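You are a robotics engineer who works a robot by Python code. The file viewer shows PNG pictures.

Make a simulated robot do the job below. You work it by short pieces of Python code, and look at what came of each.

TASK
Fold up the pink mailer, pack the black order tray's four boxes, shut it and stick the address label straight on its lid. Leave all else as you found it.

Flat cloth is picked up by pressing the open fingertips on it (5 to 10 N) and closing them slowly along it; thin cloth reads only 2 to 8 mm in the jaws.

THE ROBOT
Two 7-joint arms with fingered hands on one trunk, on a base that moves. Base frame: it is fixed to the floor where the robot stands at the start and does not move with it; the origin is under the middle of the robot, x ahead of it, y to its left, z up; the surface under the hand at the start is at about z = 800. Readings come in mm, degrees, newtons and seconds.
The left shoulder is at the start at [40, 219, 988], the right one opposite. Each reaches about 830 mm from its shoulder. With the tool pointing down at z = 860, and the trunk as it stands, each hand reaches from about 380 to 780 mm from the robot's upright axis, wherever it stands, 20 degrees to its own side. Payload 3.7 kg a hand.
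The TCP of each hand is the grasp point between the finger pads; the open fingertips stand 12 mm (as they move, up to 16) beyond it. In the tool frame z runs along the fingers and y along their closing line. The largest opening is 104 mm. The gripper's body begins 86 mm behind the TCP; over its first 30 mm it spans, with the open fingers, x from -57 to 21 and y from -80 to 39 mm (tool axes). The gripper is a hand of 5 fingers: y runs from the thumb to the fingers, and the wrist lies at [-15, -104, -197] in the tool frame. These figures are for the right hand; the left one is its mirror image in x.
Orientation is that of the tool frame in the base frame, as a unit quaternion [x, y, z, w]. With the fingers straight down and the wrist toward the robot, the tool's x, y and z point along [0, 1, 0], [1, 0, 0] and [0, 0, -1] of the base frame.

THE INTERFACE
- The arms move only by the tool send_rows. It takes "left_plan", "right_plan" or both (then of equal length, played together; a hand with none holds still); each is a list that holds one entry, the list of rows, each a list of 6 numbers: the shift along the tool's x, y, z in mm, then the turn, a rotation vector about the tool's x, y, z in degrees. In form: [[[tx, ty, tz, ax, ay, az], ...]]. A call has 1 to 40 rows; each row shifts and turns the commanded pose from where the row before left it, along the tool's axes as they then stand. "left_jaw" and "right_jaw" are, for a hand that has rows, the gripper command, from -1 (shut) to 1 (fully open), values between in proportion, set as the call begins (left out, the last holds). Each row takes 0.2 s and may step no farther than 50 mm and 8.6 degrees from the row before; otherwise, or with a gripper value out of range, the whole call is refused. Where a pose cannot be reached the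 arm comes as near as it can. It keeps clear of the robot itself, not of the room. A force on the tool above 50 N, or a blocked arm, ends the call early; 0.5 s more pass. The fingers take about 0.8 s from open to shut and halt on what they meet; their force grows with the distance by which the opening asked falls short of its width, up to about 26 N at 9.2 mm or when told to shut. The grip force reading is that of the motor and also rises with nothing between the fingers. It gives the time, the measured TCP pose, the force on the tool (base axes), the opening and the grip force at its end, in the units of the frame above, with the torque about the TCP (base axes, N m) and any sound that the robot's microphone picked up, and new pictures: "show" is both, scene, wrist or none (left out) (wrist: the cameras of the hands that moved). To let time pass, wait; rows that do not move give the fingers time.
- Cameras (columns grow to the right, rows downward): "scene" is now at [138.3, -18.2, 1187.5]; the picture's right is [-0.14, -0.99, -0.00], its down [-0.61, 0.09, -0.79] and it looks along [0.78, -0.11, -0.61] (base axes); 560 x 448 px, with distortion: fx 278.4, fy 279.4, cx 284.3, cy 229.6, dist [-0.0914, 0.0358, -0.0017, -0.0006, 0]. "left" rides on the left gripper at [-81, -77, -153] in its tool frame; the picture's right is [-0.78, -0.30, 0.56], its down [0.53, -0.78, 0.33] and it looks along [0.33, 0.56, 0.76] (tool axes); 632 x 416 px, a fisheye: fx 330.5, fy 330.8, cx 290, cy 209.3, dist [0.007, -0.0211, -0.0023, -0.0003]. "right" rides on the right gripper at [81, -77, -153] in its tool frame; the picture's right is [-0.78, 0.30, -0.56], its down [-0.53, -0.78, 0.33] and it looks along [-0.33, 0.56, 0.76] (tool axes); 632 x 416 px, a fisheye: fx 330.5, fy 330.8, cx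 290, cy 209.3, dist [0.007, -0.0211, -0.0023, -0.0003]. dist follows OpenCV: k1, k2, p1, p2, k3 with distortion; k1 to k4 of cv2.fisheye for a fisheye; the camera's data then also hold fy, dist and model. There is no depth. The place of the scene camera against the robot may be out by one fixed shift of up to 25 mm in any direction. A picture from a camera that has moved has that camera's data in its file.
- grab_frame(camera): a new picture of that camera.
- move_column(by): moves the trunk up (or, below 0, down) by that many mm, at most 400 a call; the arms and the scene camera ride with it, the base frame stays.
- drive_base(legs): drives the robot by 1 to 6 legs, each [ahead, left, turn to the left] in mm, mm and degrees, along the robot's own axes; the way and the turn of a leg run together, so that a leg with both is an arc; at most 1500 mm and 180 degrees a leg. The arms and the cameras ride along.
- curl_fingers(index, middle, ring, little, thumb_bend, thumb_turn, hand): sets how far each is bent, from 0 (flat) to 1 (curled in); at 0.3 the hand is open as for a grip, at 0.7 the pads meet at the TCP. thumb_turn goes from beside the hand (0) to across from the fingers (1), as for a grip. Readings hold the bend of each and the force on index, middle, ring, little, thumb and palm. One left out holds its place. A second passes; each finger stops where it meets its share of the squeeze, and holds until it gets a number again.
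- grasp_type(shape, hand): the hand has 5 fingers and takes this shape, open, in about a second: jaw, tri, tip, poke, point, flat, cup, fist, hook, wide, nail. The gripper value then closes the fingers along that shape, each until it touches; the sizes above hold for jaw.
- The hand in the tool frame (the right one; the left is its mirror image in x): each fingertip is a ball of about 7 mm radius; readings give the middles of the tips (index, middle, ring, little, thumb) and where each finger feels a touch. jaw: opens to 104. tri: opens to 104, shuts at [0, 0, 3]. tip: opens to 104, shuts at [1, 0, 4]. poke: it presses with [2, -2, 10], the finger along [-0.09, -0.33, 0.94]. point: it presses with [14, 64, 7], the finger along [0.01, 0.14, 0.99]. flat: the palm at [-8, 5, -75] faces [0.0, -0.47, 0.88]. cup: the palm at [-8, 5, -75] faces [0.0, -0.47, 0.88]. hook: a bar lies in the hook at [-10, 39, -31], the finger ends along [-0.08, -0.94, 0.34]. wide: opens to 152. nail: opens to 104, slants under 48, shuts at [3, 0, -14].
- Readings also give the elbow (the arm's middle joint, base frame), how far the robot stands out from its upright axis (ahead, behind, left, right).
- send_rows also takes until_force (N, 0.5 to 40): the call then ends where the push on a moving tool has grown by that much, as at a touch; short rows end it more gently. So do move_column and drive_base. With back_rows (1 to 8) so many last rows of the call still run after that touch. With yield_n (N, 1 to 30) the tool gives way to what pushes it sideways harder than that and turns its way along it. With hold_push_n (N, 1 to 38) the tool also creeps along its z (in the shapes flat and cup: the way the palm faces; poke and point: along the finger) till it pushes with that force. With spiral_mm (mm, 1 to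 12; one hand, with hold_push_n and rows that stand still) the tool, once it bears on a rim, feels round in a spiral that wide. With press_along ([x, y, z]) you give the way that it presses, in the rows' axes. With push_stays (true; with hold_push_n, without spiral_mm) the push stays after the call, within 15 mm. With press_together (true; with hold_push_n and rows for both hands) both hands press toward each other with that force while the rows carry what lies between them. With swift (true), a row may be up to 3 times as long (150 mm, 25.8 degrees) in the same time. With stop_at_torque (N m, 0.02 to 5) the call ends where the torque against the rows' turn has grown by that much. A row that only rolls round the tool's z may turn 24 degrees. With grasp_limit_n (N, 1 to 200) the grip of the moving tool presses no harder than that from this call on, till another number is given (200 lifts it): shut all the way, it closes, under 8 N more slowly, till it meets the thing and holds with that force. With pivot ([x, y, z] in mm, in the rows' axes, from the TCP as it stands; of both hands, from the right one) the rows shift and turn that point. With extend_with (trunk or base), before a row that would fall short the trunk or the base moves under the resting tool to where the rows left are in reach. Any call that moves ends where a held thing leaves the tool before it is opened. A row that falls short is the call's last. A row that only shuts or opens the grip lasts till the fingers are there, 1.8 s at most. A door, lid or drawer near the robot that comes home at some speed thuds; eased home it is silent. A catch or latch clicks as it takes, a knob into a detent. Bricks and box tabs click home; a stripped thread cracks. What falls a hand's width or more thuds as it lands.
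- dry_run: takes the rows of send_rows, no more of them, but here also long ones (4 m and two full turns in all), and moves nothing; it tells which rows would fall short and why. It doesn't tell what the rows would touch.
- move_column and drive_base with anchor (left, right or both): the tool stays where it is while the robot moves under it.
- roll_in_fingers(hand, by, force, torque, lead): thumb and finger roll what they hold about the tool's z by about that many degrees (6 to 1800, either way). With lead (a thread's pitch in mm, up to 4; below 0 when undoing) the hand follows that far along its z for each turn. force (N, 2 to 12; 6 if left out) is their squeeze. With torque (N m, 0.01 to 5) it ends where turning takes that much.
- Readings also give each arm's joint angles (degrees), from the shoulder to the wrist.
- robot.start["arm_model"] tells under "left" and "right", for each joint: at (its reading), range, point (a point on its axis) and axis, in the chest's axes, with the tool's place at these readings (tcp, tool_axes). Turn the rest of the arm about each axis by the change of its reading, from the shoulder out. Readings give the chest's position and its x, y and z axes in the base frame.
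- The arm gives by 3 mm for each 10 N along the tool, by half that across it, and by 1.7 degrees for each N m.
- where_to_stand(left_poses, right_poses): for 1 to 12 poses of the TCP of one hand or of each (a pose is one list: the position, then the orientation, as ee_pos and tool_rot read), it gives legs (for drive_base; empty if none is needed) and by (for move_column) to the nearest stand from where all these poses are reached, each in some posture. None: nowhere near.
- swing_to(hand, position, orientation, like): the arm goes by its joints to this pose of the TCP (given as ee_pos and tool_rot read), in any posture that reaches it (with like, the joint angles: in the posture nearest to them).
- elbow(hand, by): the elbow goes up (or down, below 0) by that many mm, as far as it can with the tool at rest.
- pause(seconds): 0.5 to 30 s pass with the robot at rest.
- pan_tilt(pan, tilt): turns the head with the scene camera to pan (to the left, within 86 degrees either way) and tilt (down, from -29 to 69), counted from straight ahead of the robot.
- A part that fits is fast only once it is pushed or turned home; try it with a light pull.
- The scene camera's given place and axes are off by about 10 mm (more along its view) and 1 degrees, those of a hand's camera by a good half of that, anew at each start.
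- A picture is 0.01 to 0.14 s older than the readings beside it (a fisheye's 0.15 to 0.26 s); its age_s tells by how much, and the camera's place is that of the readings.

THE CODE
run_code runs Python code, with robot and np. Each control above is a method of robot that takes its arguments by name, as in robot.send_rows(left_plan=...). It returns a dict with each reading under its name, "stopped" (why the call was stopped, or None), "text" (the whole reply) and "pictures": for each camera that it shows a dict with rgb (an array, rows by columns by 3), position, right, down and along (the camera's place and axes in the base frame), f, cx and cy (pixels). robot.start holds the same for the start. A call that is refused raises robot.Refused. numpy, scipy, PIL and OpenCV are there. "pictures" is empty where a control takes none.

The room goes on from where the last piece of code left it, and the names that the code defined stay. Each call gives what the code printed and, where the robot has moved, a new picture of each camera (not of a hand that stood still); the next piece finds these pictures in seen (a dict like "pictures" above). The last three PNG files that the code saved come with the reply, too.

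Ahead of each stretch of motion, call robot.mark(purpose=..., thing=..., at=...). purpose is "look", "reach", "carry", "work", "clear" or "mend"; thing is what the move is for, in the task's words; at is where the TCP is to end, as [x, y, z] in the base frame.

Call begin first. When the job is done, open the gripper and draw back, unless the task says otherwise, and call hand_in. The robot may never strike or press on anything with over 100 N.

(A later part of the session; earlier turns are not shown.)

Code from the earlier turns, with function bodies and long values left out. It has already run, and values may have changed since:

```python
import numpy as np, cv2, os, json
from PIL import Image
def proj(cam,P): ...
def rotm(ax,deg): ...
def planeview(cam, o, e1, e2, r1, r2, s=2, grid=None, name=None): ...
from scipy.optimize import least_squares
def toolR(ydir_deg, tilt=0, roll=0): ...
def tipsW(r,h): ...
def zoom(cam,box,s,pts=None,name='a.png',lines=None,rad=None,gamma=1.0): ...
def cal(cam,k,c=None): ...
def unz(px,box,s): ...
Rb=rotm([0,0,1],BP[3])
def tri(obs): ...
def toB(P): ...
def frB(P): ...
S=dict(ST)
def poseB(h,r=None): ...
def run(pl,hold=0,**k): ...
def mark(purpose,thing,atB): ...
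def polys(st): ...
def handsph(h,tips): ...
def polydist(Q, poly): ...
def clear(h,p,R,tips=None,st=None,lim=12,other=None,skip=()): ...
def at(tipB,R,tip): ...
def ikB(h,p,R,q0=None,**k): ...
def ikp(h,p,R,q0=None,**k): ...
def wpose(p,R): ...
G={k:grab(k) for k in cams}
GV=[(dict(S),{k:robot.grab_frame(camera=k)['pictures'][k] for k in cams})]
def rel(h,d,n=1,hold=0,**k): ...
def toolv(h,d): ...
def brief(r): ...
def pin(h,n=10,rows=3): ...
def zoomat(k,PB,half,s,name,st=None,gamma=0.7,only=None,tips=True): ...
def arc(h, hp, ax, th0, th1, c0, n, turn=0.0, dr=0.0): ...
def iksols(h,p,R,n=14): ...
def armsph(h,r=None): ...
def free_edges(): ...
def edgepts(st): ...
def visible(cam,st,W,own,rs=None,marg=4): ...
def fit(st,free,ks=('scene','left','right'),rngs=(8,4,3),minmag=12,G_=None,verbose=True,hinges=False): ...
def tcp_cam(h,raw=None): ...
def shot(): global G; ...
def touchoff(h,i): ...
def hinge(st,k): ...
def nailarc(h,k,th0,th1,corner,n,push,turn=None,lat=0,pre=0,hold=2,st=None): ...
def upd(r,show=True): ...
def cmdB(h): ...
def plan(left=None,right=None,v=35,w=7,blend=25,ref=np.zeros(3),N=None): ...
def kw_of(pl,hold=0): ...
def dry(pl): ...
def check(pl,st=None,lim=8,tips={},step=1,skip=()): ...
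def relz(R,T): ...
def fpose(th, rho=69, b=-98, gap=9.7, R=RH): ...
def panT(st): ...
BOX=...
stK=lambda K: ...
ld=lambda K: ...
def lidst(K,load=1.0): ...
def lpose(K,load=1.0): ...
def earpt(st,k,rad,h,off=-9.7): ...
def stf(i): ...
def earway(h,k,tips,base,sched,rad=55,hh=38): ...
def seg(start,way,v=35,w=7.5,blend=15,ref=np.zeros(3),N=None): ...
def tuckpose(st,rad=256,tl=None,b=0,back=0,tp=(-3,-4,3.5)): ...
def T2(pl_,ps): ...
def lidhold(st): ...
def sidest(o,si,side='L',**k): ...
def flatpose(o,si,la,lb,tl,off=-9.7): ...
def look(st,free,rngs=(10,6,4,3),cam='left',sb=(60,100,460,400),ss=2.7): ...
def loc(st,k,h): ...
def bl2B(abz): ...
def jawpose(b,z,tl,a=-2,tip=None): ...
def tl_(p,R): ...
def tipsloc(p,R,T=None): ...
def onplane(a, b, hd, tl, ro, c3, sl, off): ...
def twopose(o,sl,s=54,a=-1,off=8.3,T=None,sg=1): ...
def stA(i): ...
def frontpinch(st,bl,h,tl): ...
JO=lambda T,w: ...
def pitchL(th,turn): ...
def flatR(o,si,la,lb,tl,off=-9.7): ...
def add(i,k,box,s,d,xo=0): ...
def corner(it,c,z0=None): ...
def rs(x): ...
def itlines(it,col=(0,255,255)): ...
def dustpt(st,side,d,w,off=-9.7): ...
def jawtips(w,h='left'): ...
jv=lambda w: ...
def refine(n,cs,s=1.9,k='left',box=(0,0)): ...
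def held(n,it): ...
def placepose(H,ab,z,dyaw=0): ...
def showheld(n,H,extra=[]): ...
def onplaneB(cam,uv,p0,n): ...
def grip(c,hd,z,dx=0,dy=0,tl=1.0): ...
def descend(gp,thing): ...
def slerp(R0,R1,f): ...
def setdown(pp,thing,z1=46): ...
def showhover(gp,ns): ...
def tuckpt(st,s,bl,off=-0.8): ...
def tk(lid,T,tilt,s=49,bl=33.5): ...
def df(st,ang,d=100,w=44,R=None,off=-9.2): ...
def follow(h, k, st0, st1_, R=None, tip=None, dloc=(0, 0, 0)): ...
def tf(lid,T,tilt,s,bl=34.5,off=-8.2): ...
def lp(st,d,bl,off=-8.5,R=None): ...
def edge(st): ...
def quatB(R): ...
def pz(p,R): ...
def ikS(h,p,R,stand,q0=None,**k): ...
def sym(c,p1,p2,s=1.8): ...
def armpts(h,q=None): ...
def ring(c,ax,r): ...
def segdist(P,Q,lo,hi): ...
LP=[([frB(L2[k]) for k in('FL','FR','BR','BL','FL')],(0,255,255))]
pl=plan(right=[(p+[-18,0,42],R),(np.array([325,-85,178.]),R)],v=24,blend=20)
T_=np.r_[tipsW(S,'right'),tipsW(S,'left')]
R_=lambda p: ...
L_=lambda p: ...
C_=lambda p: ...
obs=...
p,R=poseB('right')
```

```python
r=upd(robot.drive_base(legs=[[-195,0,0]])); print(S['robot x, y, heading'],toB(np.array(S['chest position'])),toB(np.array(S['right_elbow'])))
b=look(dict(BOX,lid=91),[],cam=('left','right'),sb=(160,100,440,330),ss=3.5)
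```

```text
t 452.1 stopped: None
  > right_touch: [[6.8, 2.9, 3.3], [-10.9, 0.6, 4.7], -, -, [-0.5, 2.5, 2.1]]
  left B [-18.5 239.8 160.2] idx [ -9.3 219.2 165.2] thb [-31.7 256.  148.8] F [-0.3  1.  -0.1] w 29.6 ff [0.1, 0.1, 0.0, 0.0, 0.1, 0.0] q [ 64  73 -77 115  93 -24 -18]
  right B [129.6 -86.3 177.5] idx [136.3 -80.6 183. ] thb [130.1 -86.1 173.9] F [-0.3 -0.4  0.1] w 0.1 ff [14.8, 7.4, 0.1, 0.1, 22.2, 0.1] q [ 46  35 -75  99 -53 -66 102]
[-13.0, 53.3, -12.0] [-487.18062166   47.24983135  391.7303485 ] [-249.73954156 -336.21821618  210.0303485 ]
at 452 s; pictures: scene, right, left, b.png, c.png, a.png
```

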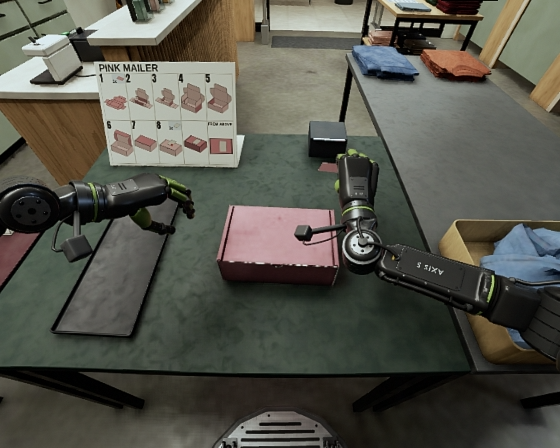

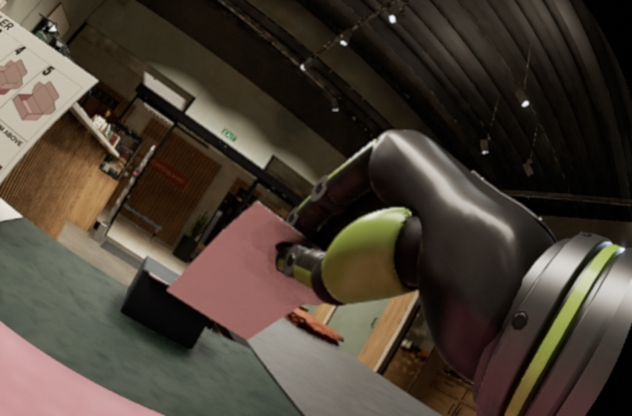

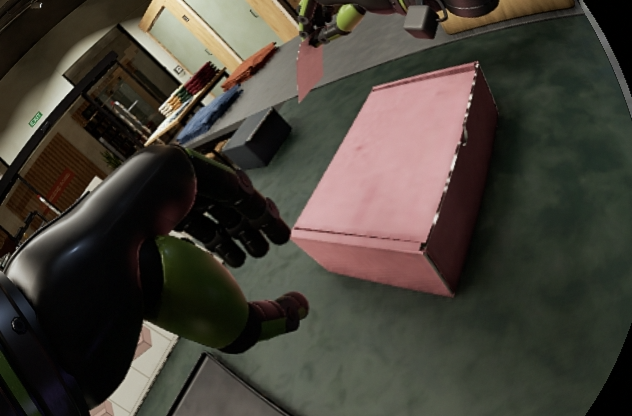

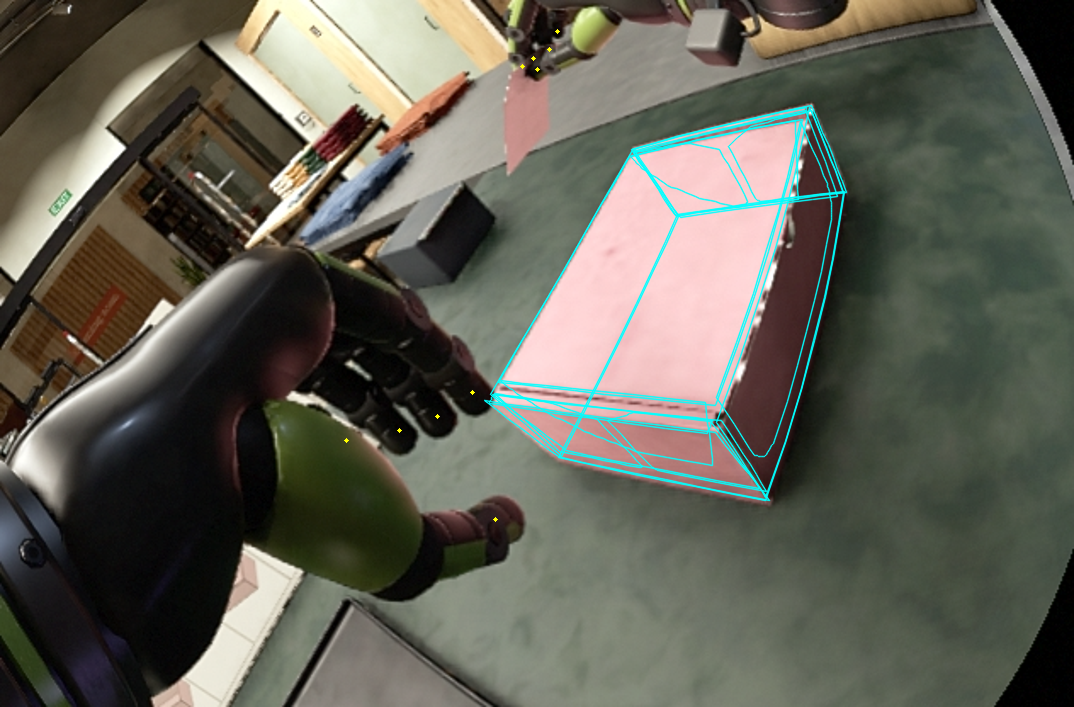

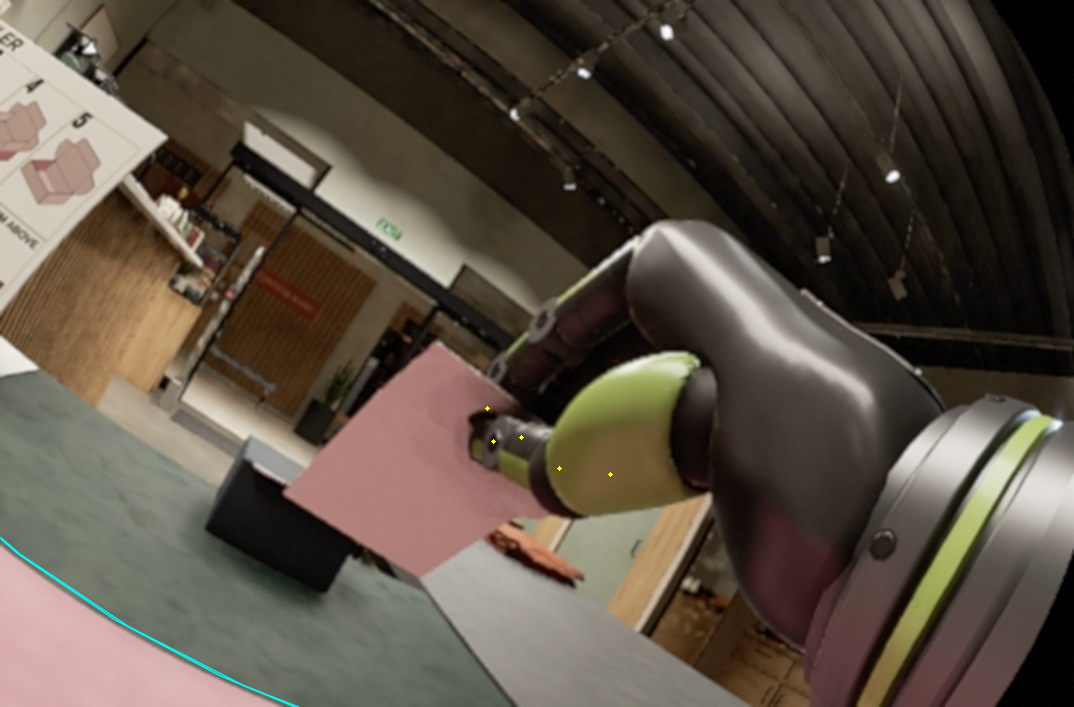

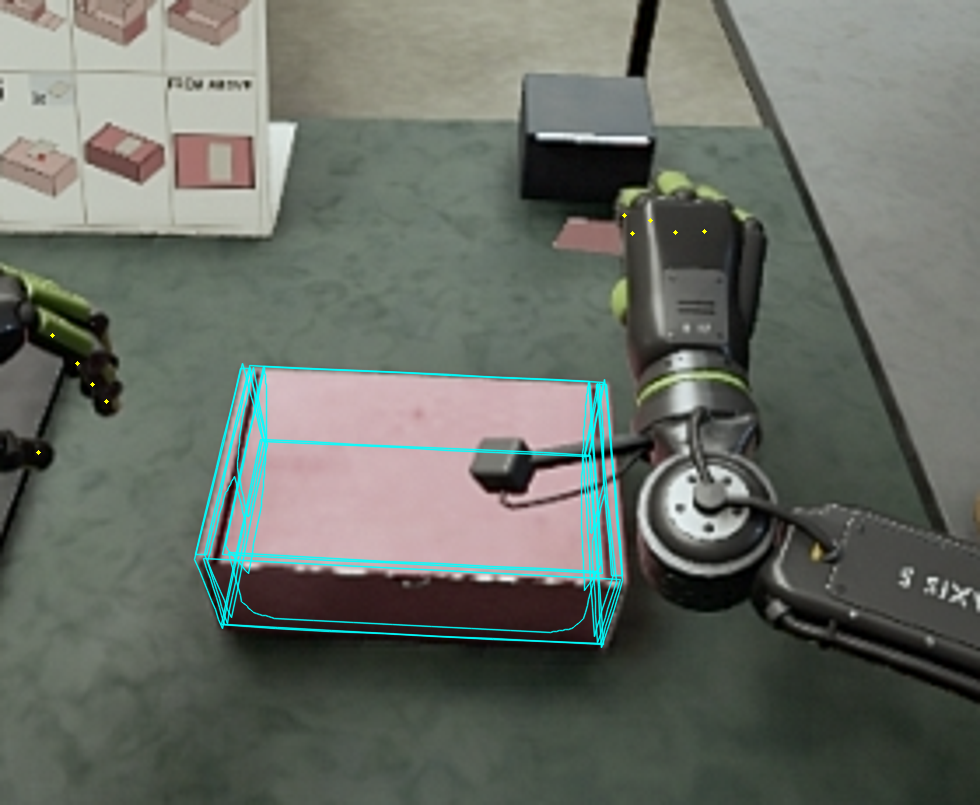

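```python
Rz=rotm([0,0,1],BOX['yaw']); oB=np.array([BOX['x'],BOX['y'],77.5])
def topv(c,s=3,z=77.5,r1=(-100,100),r2=(-145,145),grid=20): return planeview(c,frB([oB[0],oB[1],z]),Rb@Rz[:,0],Rb@Rz[:,1],r1,r2,s=s,grid=grid)
ia=[i for i in range(len(GV)) if abs(GV[i][0]['clock']-443.4)<0.2][0]
Image.fromarray(topv(cal(GV[ia][1]['scene'],'scene'),3.6)).save('a.png'); Image.fromarray(topv(G['scene'],3.6)).save('b.png'); Image.fromarray(topv(G['left'],3.6)).save('c.png')
Rp=toolR(BOX['yaw']+0.7,65)
for p_,R_2 in[(np.array([4,29,168.]),Rp),(np.array([-14,30,100.]),toolR(-2.5,62))]:
    q,e,ea,pts=ikB('right',p_,R_2,wl=0.0); print(np.round(q),round(e,1),np.round(pts[3]),np.round(pts[5]))
```

```text
[ 37.  21. -83. 110. -62. -86.  87.] 0.0 [-262. -267.  154.] [-219.   24.  157.]
[ 32.  20. -85. 103. -66. -86.  94.] 0.0 [-286. -263.  135.] [-238.   25.  100.]
at 452 s; pictures: a.png, b.png, c.png
```

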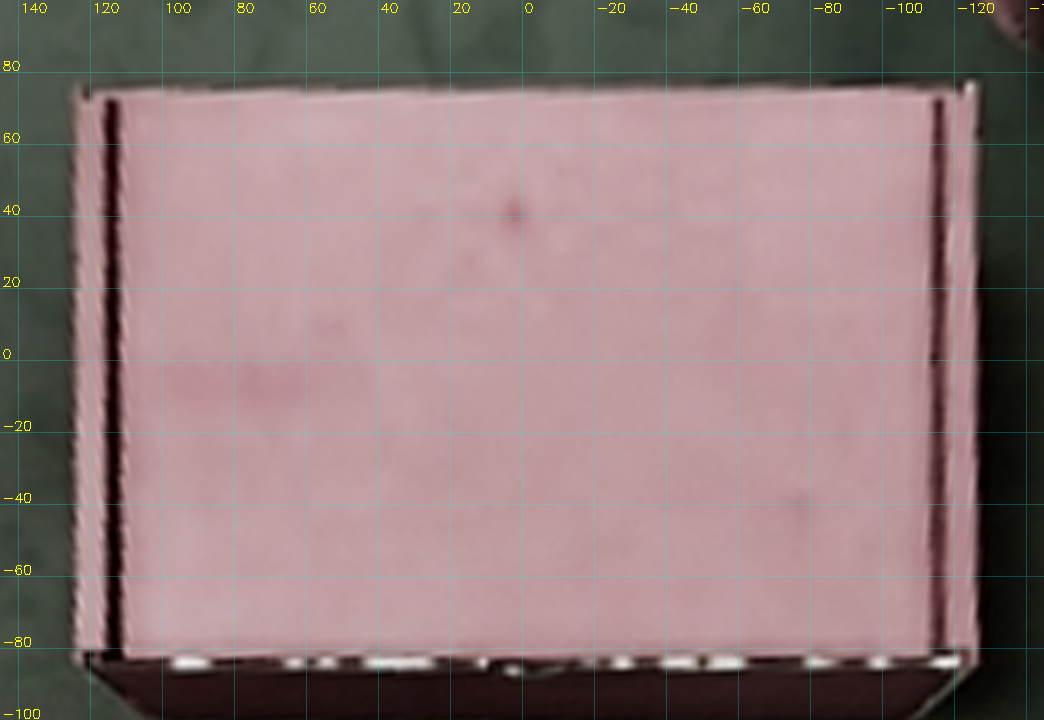

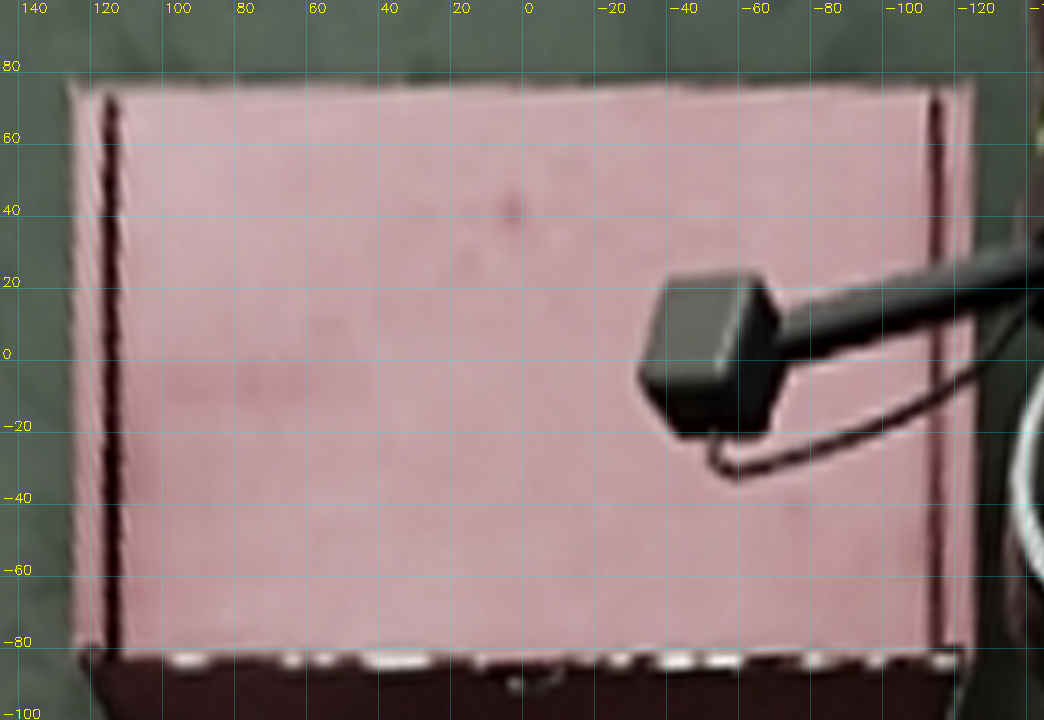

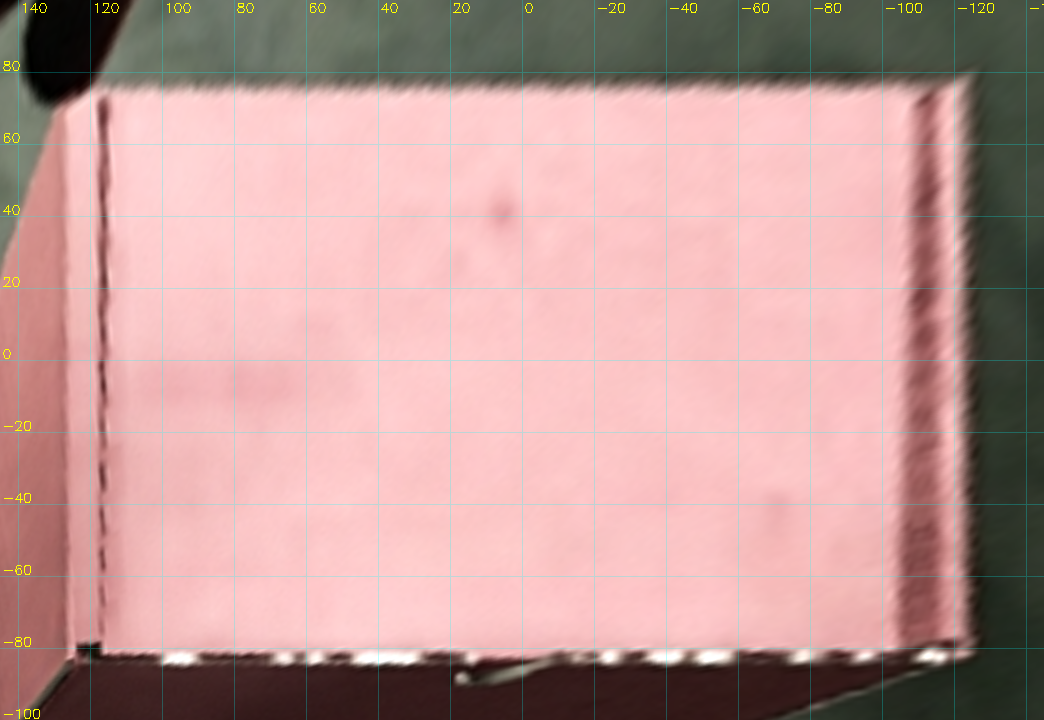

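```python
def lidB(a,b_,z): return np.r_[(oB+Rz@[a,b_,0])[:2],z]
def lidL(P): P=np.asarray(P,float); return np.r_[((P-oB)@Rz)[:2],P[2]]
yaw=BOX['yaw']
Rp=toolR(yaw+0.7,65); ph=lidB(-22,-15,171)
Rlh=toolR(-78,4); plh=lidB(42,100,135)
pl=plan(right=[(ph+[40,-25,5],Rp),(ph,Rp)],left=[(plh,Rlh)],v=24,w=5,blend=30); print(len(pl['right'])); check(pl,BOX,lim=25); ok=dry(pl)
if ok:
    mark('carry','address label',lidB(-40,-15,100))
    r=run(pl,hold=1,left_jaw=jv(22))
    print(toB(np.array(S['right_elbow'])))
    shot(); T_=np.r_[tipsW(S,'right'),tipsW(S,'left')]
    TG=[([frB(lidB(a,b_,77)) for a,b_ in[(53,20),(53,-56),(-59,-56),(-59,20),(53,20)]],(0,255,255))]
    zoom(G['scene'],(210,150,390,310),5.5,T_,'a.png',TG,gamma=0.8)
    zoom(G['right'],(60,150,400,416),3.2,T_,'b.png',TG,gamma=0.8); zoom(G['left'],None,1.7,T_,'c.png',TG,gamma=0.8)
```

```text
9
near: {}
dry: every row is in reach []
t 454.5 stopped: None
  > right_touch: [[4.8, 2.7, 3.3], [-10.7, 0.9, 3.8], -, -, [0.1, 1.6, 2.5]]
  left B [ 67.8 147.5 135.4] idx [ 65.5 128.5 133.5] thb [ 64.2 166.4 131.1] F [0.5 0.7 0.4] w 21.1 ff [0.0, 0.1, 0.1, 0.1, 0.1, 0.0] q [ 75  35 -77  75 106 -60 -48]
  right B [ -2.1  34.5 170.1] idx [  3.6  39.1 173.8] thb [ -1.6  34.7 166.5] F [0.9 0.2 0.1] w 0.1 ff [14.5, 7.1, 0.0, 0.0, 21.7, 0.0] q [ 36  20 -82 111 -63 -86  86]
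[-265.45426455 -264.3143395   150.7303485 ]
at 455 s; pictures: scene, right, left, a.png, b.png, c.png
```

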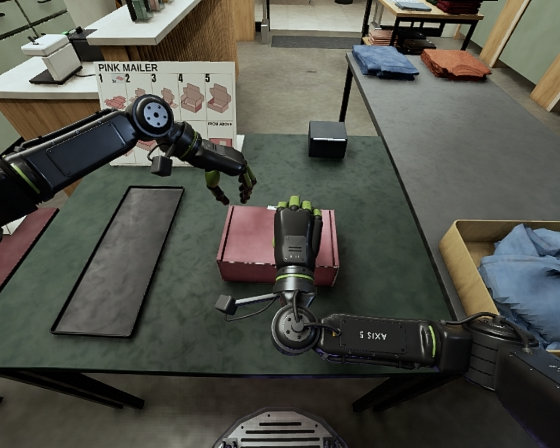

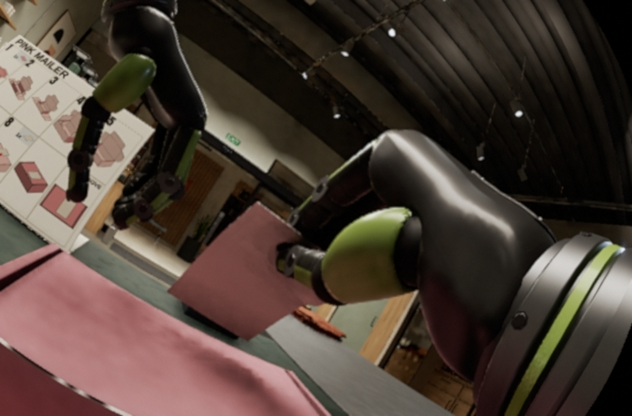

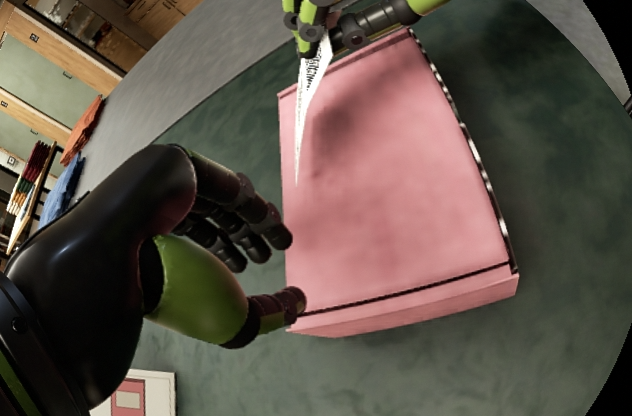

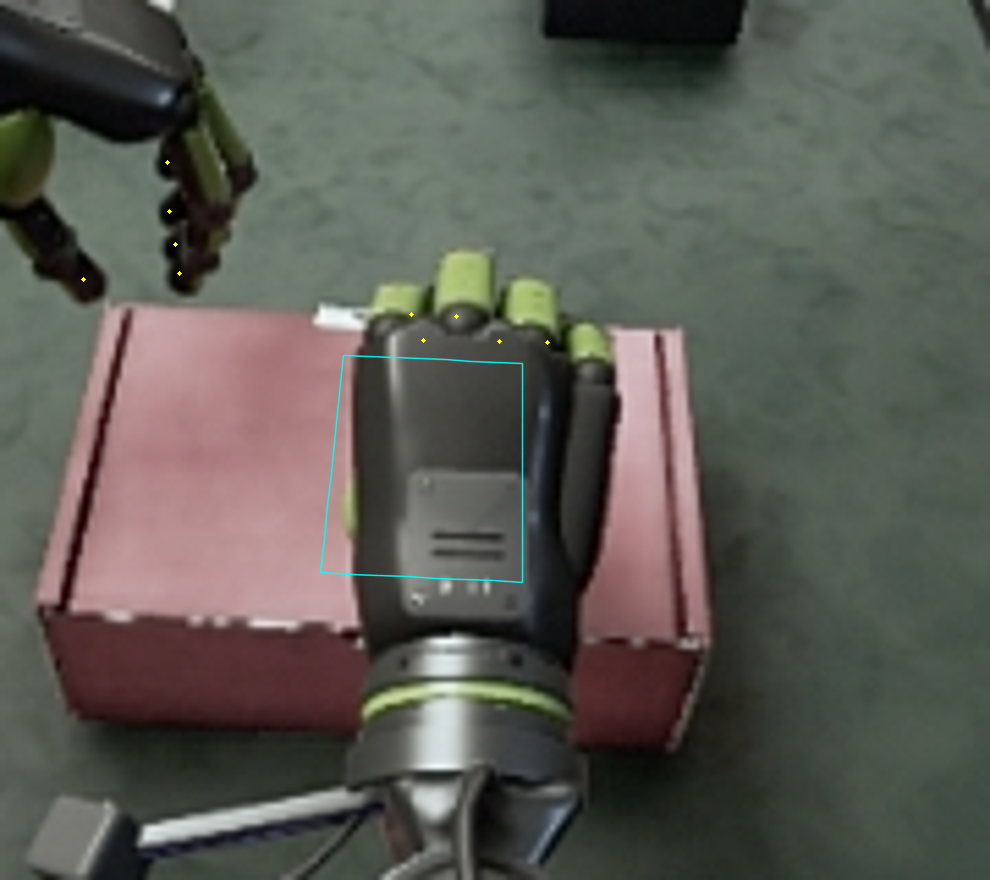

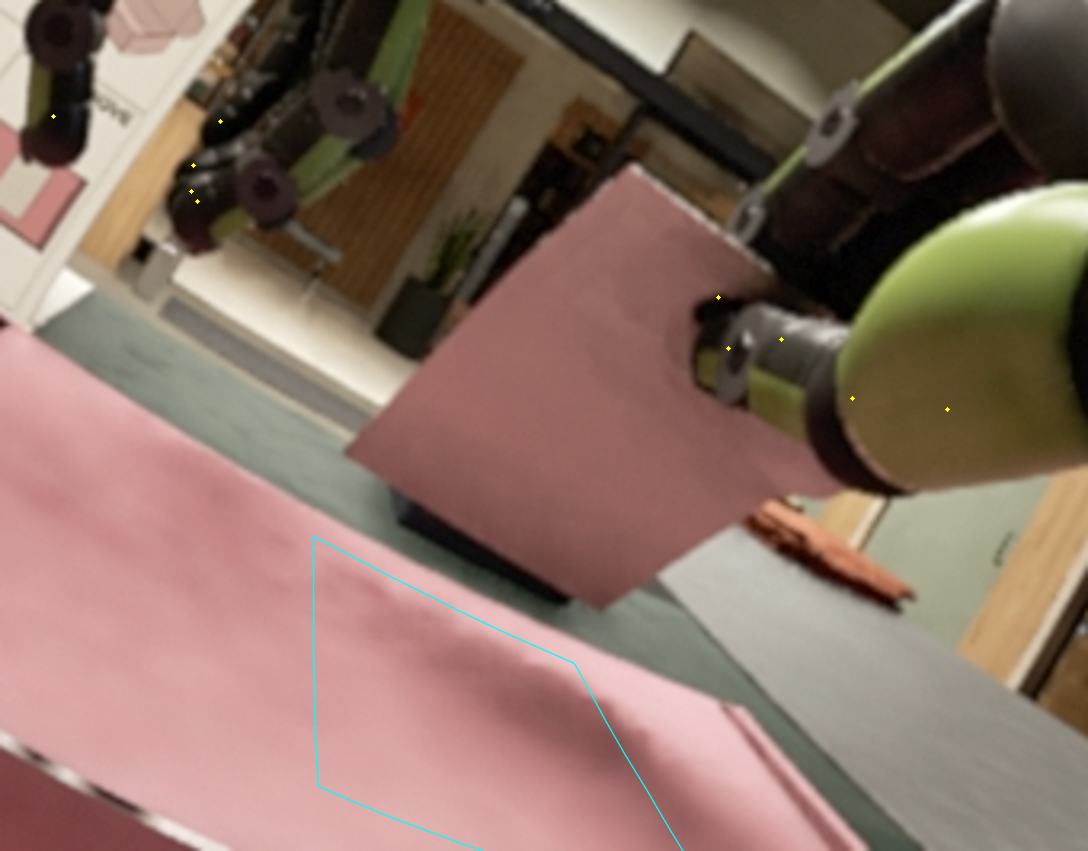

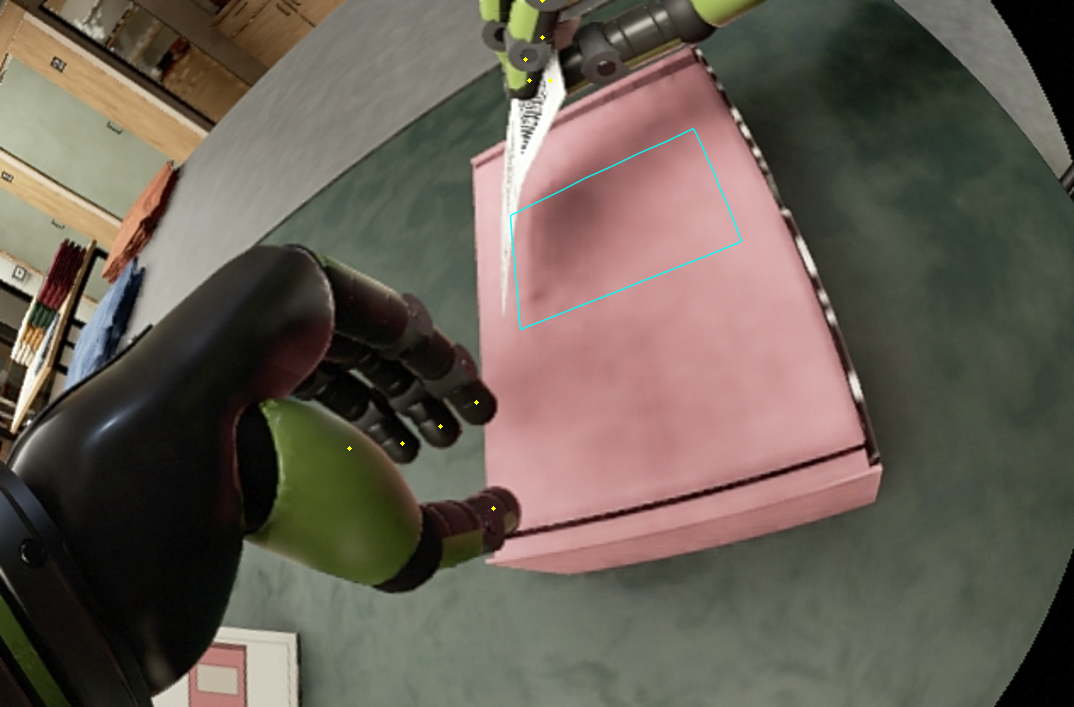

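```python
zoom(G['left'],(260,10,360,200),6,None,'a.png',None,gamma=1.6)
zoom(G['scene'],(255,195,295,225),22,None,'b.png',None,gamma=1.0)
zoom(G['right'],(150,190,340,350),5.5,None,'c.png',None,gamma=0.8)
```

```text
at 455 s; pictures: a.png, b.png, c.png
```

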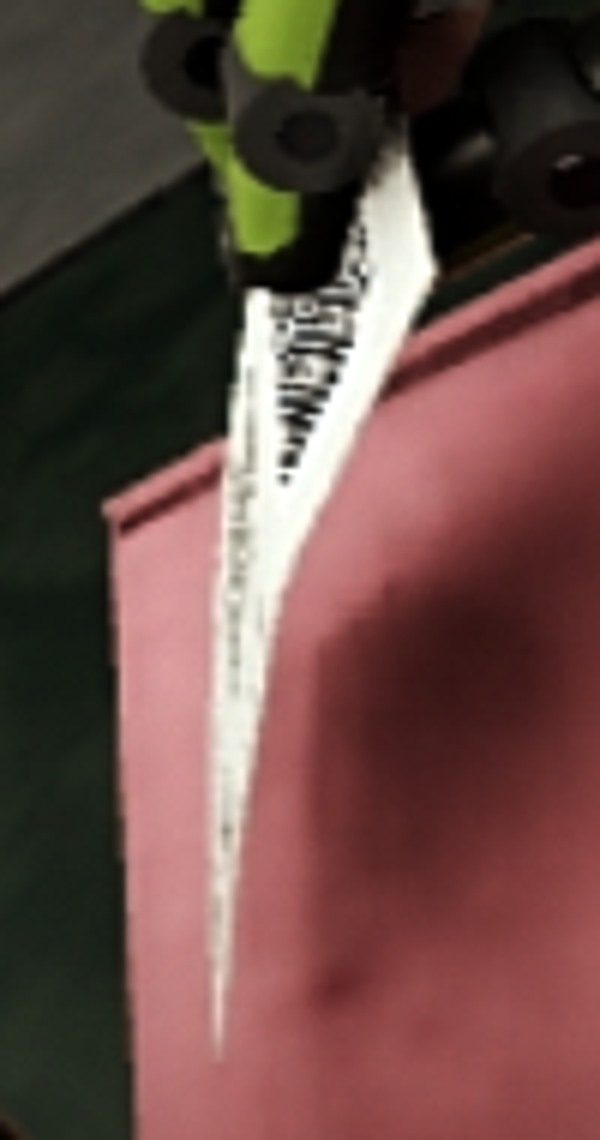

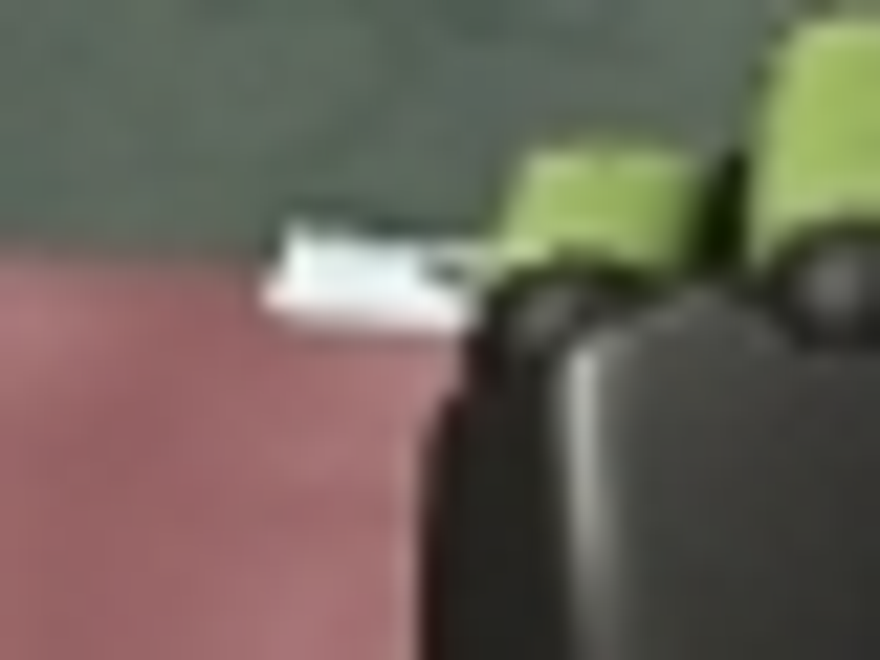

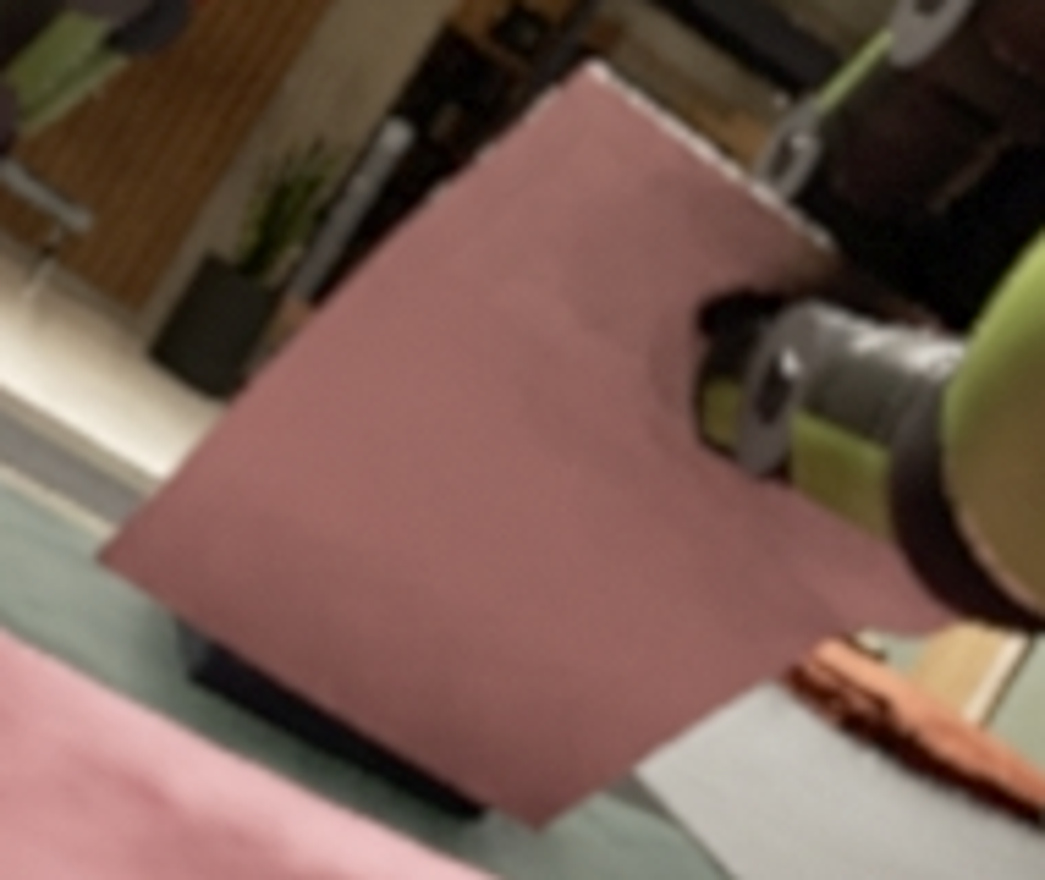

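```python
def labpts(x,n=4):
    c=np.array(x[:3]); Rm=Rz@rotm([0,0,1],x[3])@rotm([1,0,0],x[4]); W,L=x[5],x[6]
    C=[c]
    for i in range(n): C.append(C[-1]+Rm@np.array([np.cos(np.radians(x[7+i])),0,-np.sin(np.radians(x[7+i]))])*L/n)
    C=np.array(C); return C+Rm[:,1]*W/2,C-Rm[:,1]*W/2
def polyd(cam,Pl,uv):
    Q=np.vstack([np.linspace(Pl[i],Pl[i+1],12) for i in range(len(Pl)-1)]); U=proj(cam,frB(Q))
    A,Bv=U[:-1],np.diff(U,axis=0); t=np.clip(((uv-A)*Bv).sum(1)/np.maximum((Bv**2).sum(1),1e-9),0,1); D=A+Bv*t[:,None]-uv
    i=np.argmin((D**2).sum(1)); n_=np.array([-Bv[i,1],Bv[i,0]]); n_/=max(np.linalg.norm(n_),1e-9); return np.sign(D[i]@n_)*np.linalg.norm(D[i])
def labfit(O,x0,n=4,extra=None):
    ks=sorted({o[0] for o in O})
    def rs(z):
        x=z[:7+n]; Lf,Rt=labpts(x,n); out=[]
        for k,what,uv in O:
            d=z[7+n+3*ks.index(k):][:3]; l,r_=Lf+d,Rt+d
            if what in('nearL','farL','nearR','farR'):
                P={'nearL':l[0],'farL':l[-1],'nearR':r_[0],'farR':r_[-1]}[what]; out+=list((proj(G[k],frB(P))[0]-uv)/0.6)
            else:
                out.append(polyd(G[k],{'left':l,'right':r_,'near':np.array([l[0],r_[0]]),'far':np.array([l[-1],r_[-1]])}[what],uv)/0.4)
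        out+=list(z[7+n:]/2.5)+[(x[5]-76)/2,(x[6]-113)/4]+list(np.diff(x[7:])/25)
        if extra: out+=extra(x)
        return np.array(out)
    s=least_squares(rs,np.r_[x0,np.zeros(3*len(ks))],loss='soft_l1'); sd=np.sqrt(np.diag(np.linalg.pinv(s.jac.T@s.jac)))
    print('yaw %.1f±%.1f roll %.1f±%.1f W %.1f L %.1f'%(s.x[3],sd[3],s.x[4],sd[4],s.x[5],s.x[6]),'pitch',np.round(s.x[7:7+n]),'cost %.1f'%s.cost,'shifts',np.round(s.x[7+n:],1))
    Lf,Rt=labpts(s.x,n); print('near',np.round(lidL(Lf[0]),1),np.round(lidL(Rt[0]),1),'far',np.round(lidL(Lf[-1]),1),np.round(lidL(Rt[-1]),1))
    return s.x[:7+n]
r_=lambda p:unz(p,(150,190),5.5); l_=lambda p:unz(p,(260,10),6); c_=lambda p:unz(p,(255,195),22)
O=[('right','nearL',r_((596,66))),('right','near',r_((828,243))),('right','near',r_((715,155))),('right','farL',r_((97,558))),('right','farR',r_((540,829))),('right','far',r_((320,696))),
   ('right','right',r_((850,632))),('right','right',r_((945,626))),('right','right',r_((700,728))),('right','left',r_((447,187))),('right','left',r_((325,300))),('right','left',r_((200,440))),
   ('left','nearL',l_((436,272))),('left','near',l_((404,130))),('left','farL',l_((218,1064))),('left','left',l_((288,575))),('left','left',l_((252,780))),('left','left',l_((370,412))),
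   ('scene','nearL',c_((266,302))),('scene','near',c_((465,325)))]
for n in(3,4,5):
    xl=labfit(O,np.r_[poseB('right')[0]+[-10,-3,10],0,0,76,113,[33]+[50]*(n-1)],n)
    if n==4: x4=xl
print('TCP',lidL(poseB('right')[0]),np.round(Rz.T@poseB('right')[1],3))
```

```text
yaw -0.2±0.5 roll 4.1±0.5 W 77.8 L 113.9 pitch [37. 50. 52.] cost 26.6 shifts [ 0.7  1.6  0.  -0.6 -1.5  0.1 -0.1 -0.  -0.1]
near [-32.3  21.5 183. ] [-32.6 -56.1 177.5] far [ 46.   26.9 101.5] [ 45.7 -50.6  96. ]
yaw -0.1±0.5 roll 4.0±0.5 W 77.7 L 113.9 pitch [36. 46. 53. 51.] cost 28.1 shifts [ 0.7  1.5 -0.1 -0.7 -1.5  0.1 -0.   0.  -0. ]
near [-32.3  21.4 182.9] [-32.4 -56.1 177.5] far [ 45.9  27.  101.4] [ 45.8 -50.5  96. ]
yaw -0.2±0.5 roll 4.1±0.5 W 78.3 L 114.1 pitch [37. 37. 55. 46. 56.] cost 27.0 shifts [ 0.8  1.6  0.1 -0.7 -1.5 -0.  -0.  -0.1 -0. ]
near [-32.4  21.5 183.1] [-32.7 -56.6 177.6] far [ 45.8  27.  101.7] [ 45.5 -51.1  96.1]
TCP [-22.26381789 -15.4012274  170.1303485 ] [[-0.014  0.422  0.907]
 [ 1.     0.002  0.015]
 [ 0.004  0.907 -0.422]]
at 455 s; pictures: none, as the robot has not moved
```

```python
p,R=poseB('right')
Rv=Rz@rotm([0,0,1],0.1)@rotm([1,0,0],-4.0)@Rz.T@R
way=[(lidB(-14,-16.2,157),Rv),(lidB(-13.5,-16.2,149),Rv),(lidB(-21,-16.2,140),Rv),(lidB(-27,-16.2,130),Rv)]
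A=seg((p,R),way[:1],N=3); B_=seg(A[-1],way[1:],v=6,blend=4)
pl={'right':A+B_,'cmd':True}; print(len(pl['right'])); dry(pl)
r=run(pl,hold=1)
shot(); T_=np.r_[tipsW(S,'right'),tipsW(S,'left')]
TG=[([frB(lidB(a,b_,77)) for a,b_ in[(54.3,20.5),(54.3,-56.5),(-59.7,-56.5),(-59.7,20.5),(54.3,20.5)]],(0,255,255))]
zoom(G['scene'],(210,170,390,330),5.5,T_,'a.png',TG,gamma=0.8)
zoom(G['right'],(60,150,400,416),3.2,T_,'b.png',TG,gamma=0.8); zoom(G['left'],(240,10,520,260),4,T_,'c.png',TG,gamma=1.0)
```

```text
10
dry: every row is in reach []
t 456.9 stopped: None
  > right_touch: [[6.3, 1.7, 2.7], [-11.3, 0.5, 4.0], -, -, [-0.7, 1.0, 3.0]]
  left B [ 67.7 147.4 135.4] idx [ 65.4 128.4 133.6] thb [ 64.1 166.3 131.1] F [-0.7 -0.2 -0.6] w 21.1 ff [0.0, 0.0, 0.0, 0.0, 0.1, 0.0] q [ 75  35 -77  75 106 -60 -48]
  right B [ -6.5  34.5 130.9] idx [ -0.6  40.8 133.4] thb [ -6.   34.4 127.3] F [-0.6 -0.9  0.2] w 0.1 ff [14.3, 7.4, 0.1, 0.0, 21.5, 0.0] q [ 35  20 -86 105 -66 -86  88]
at 457 s; pictures: scene, right, a.png, b.png, c.png
```

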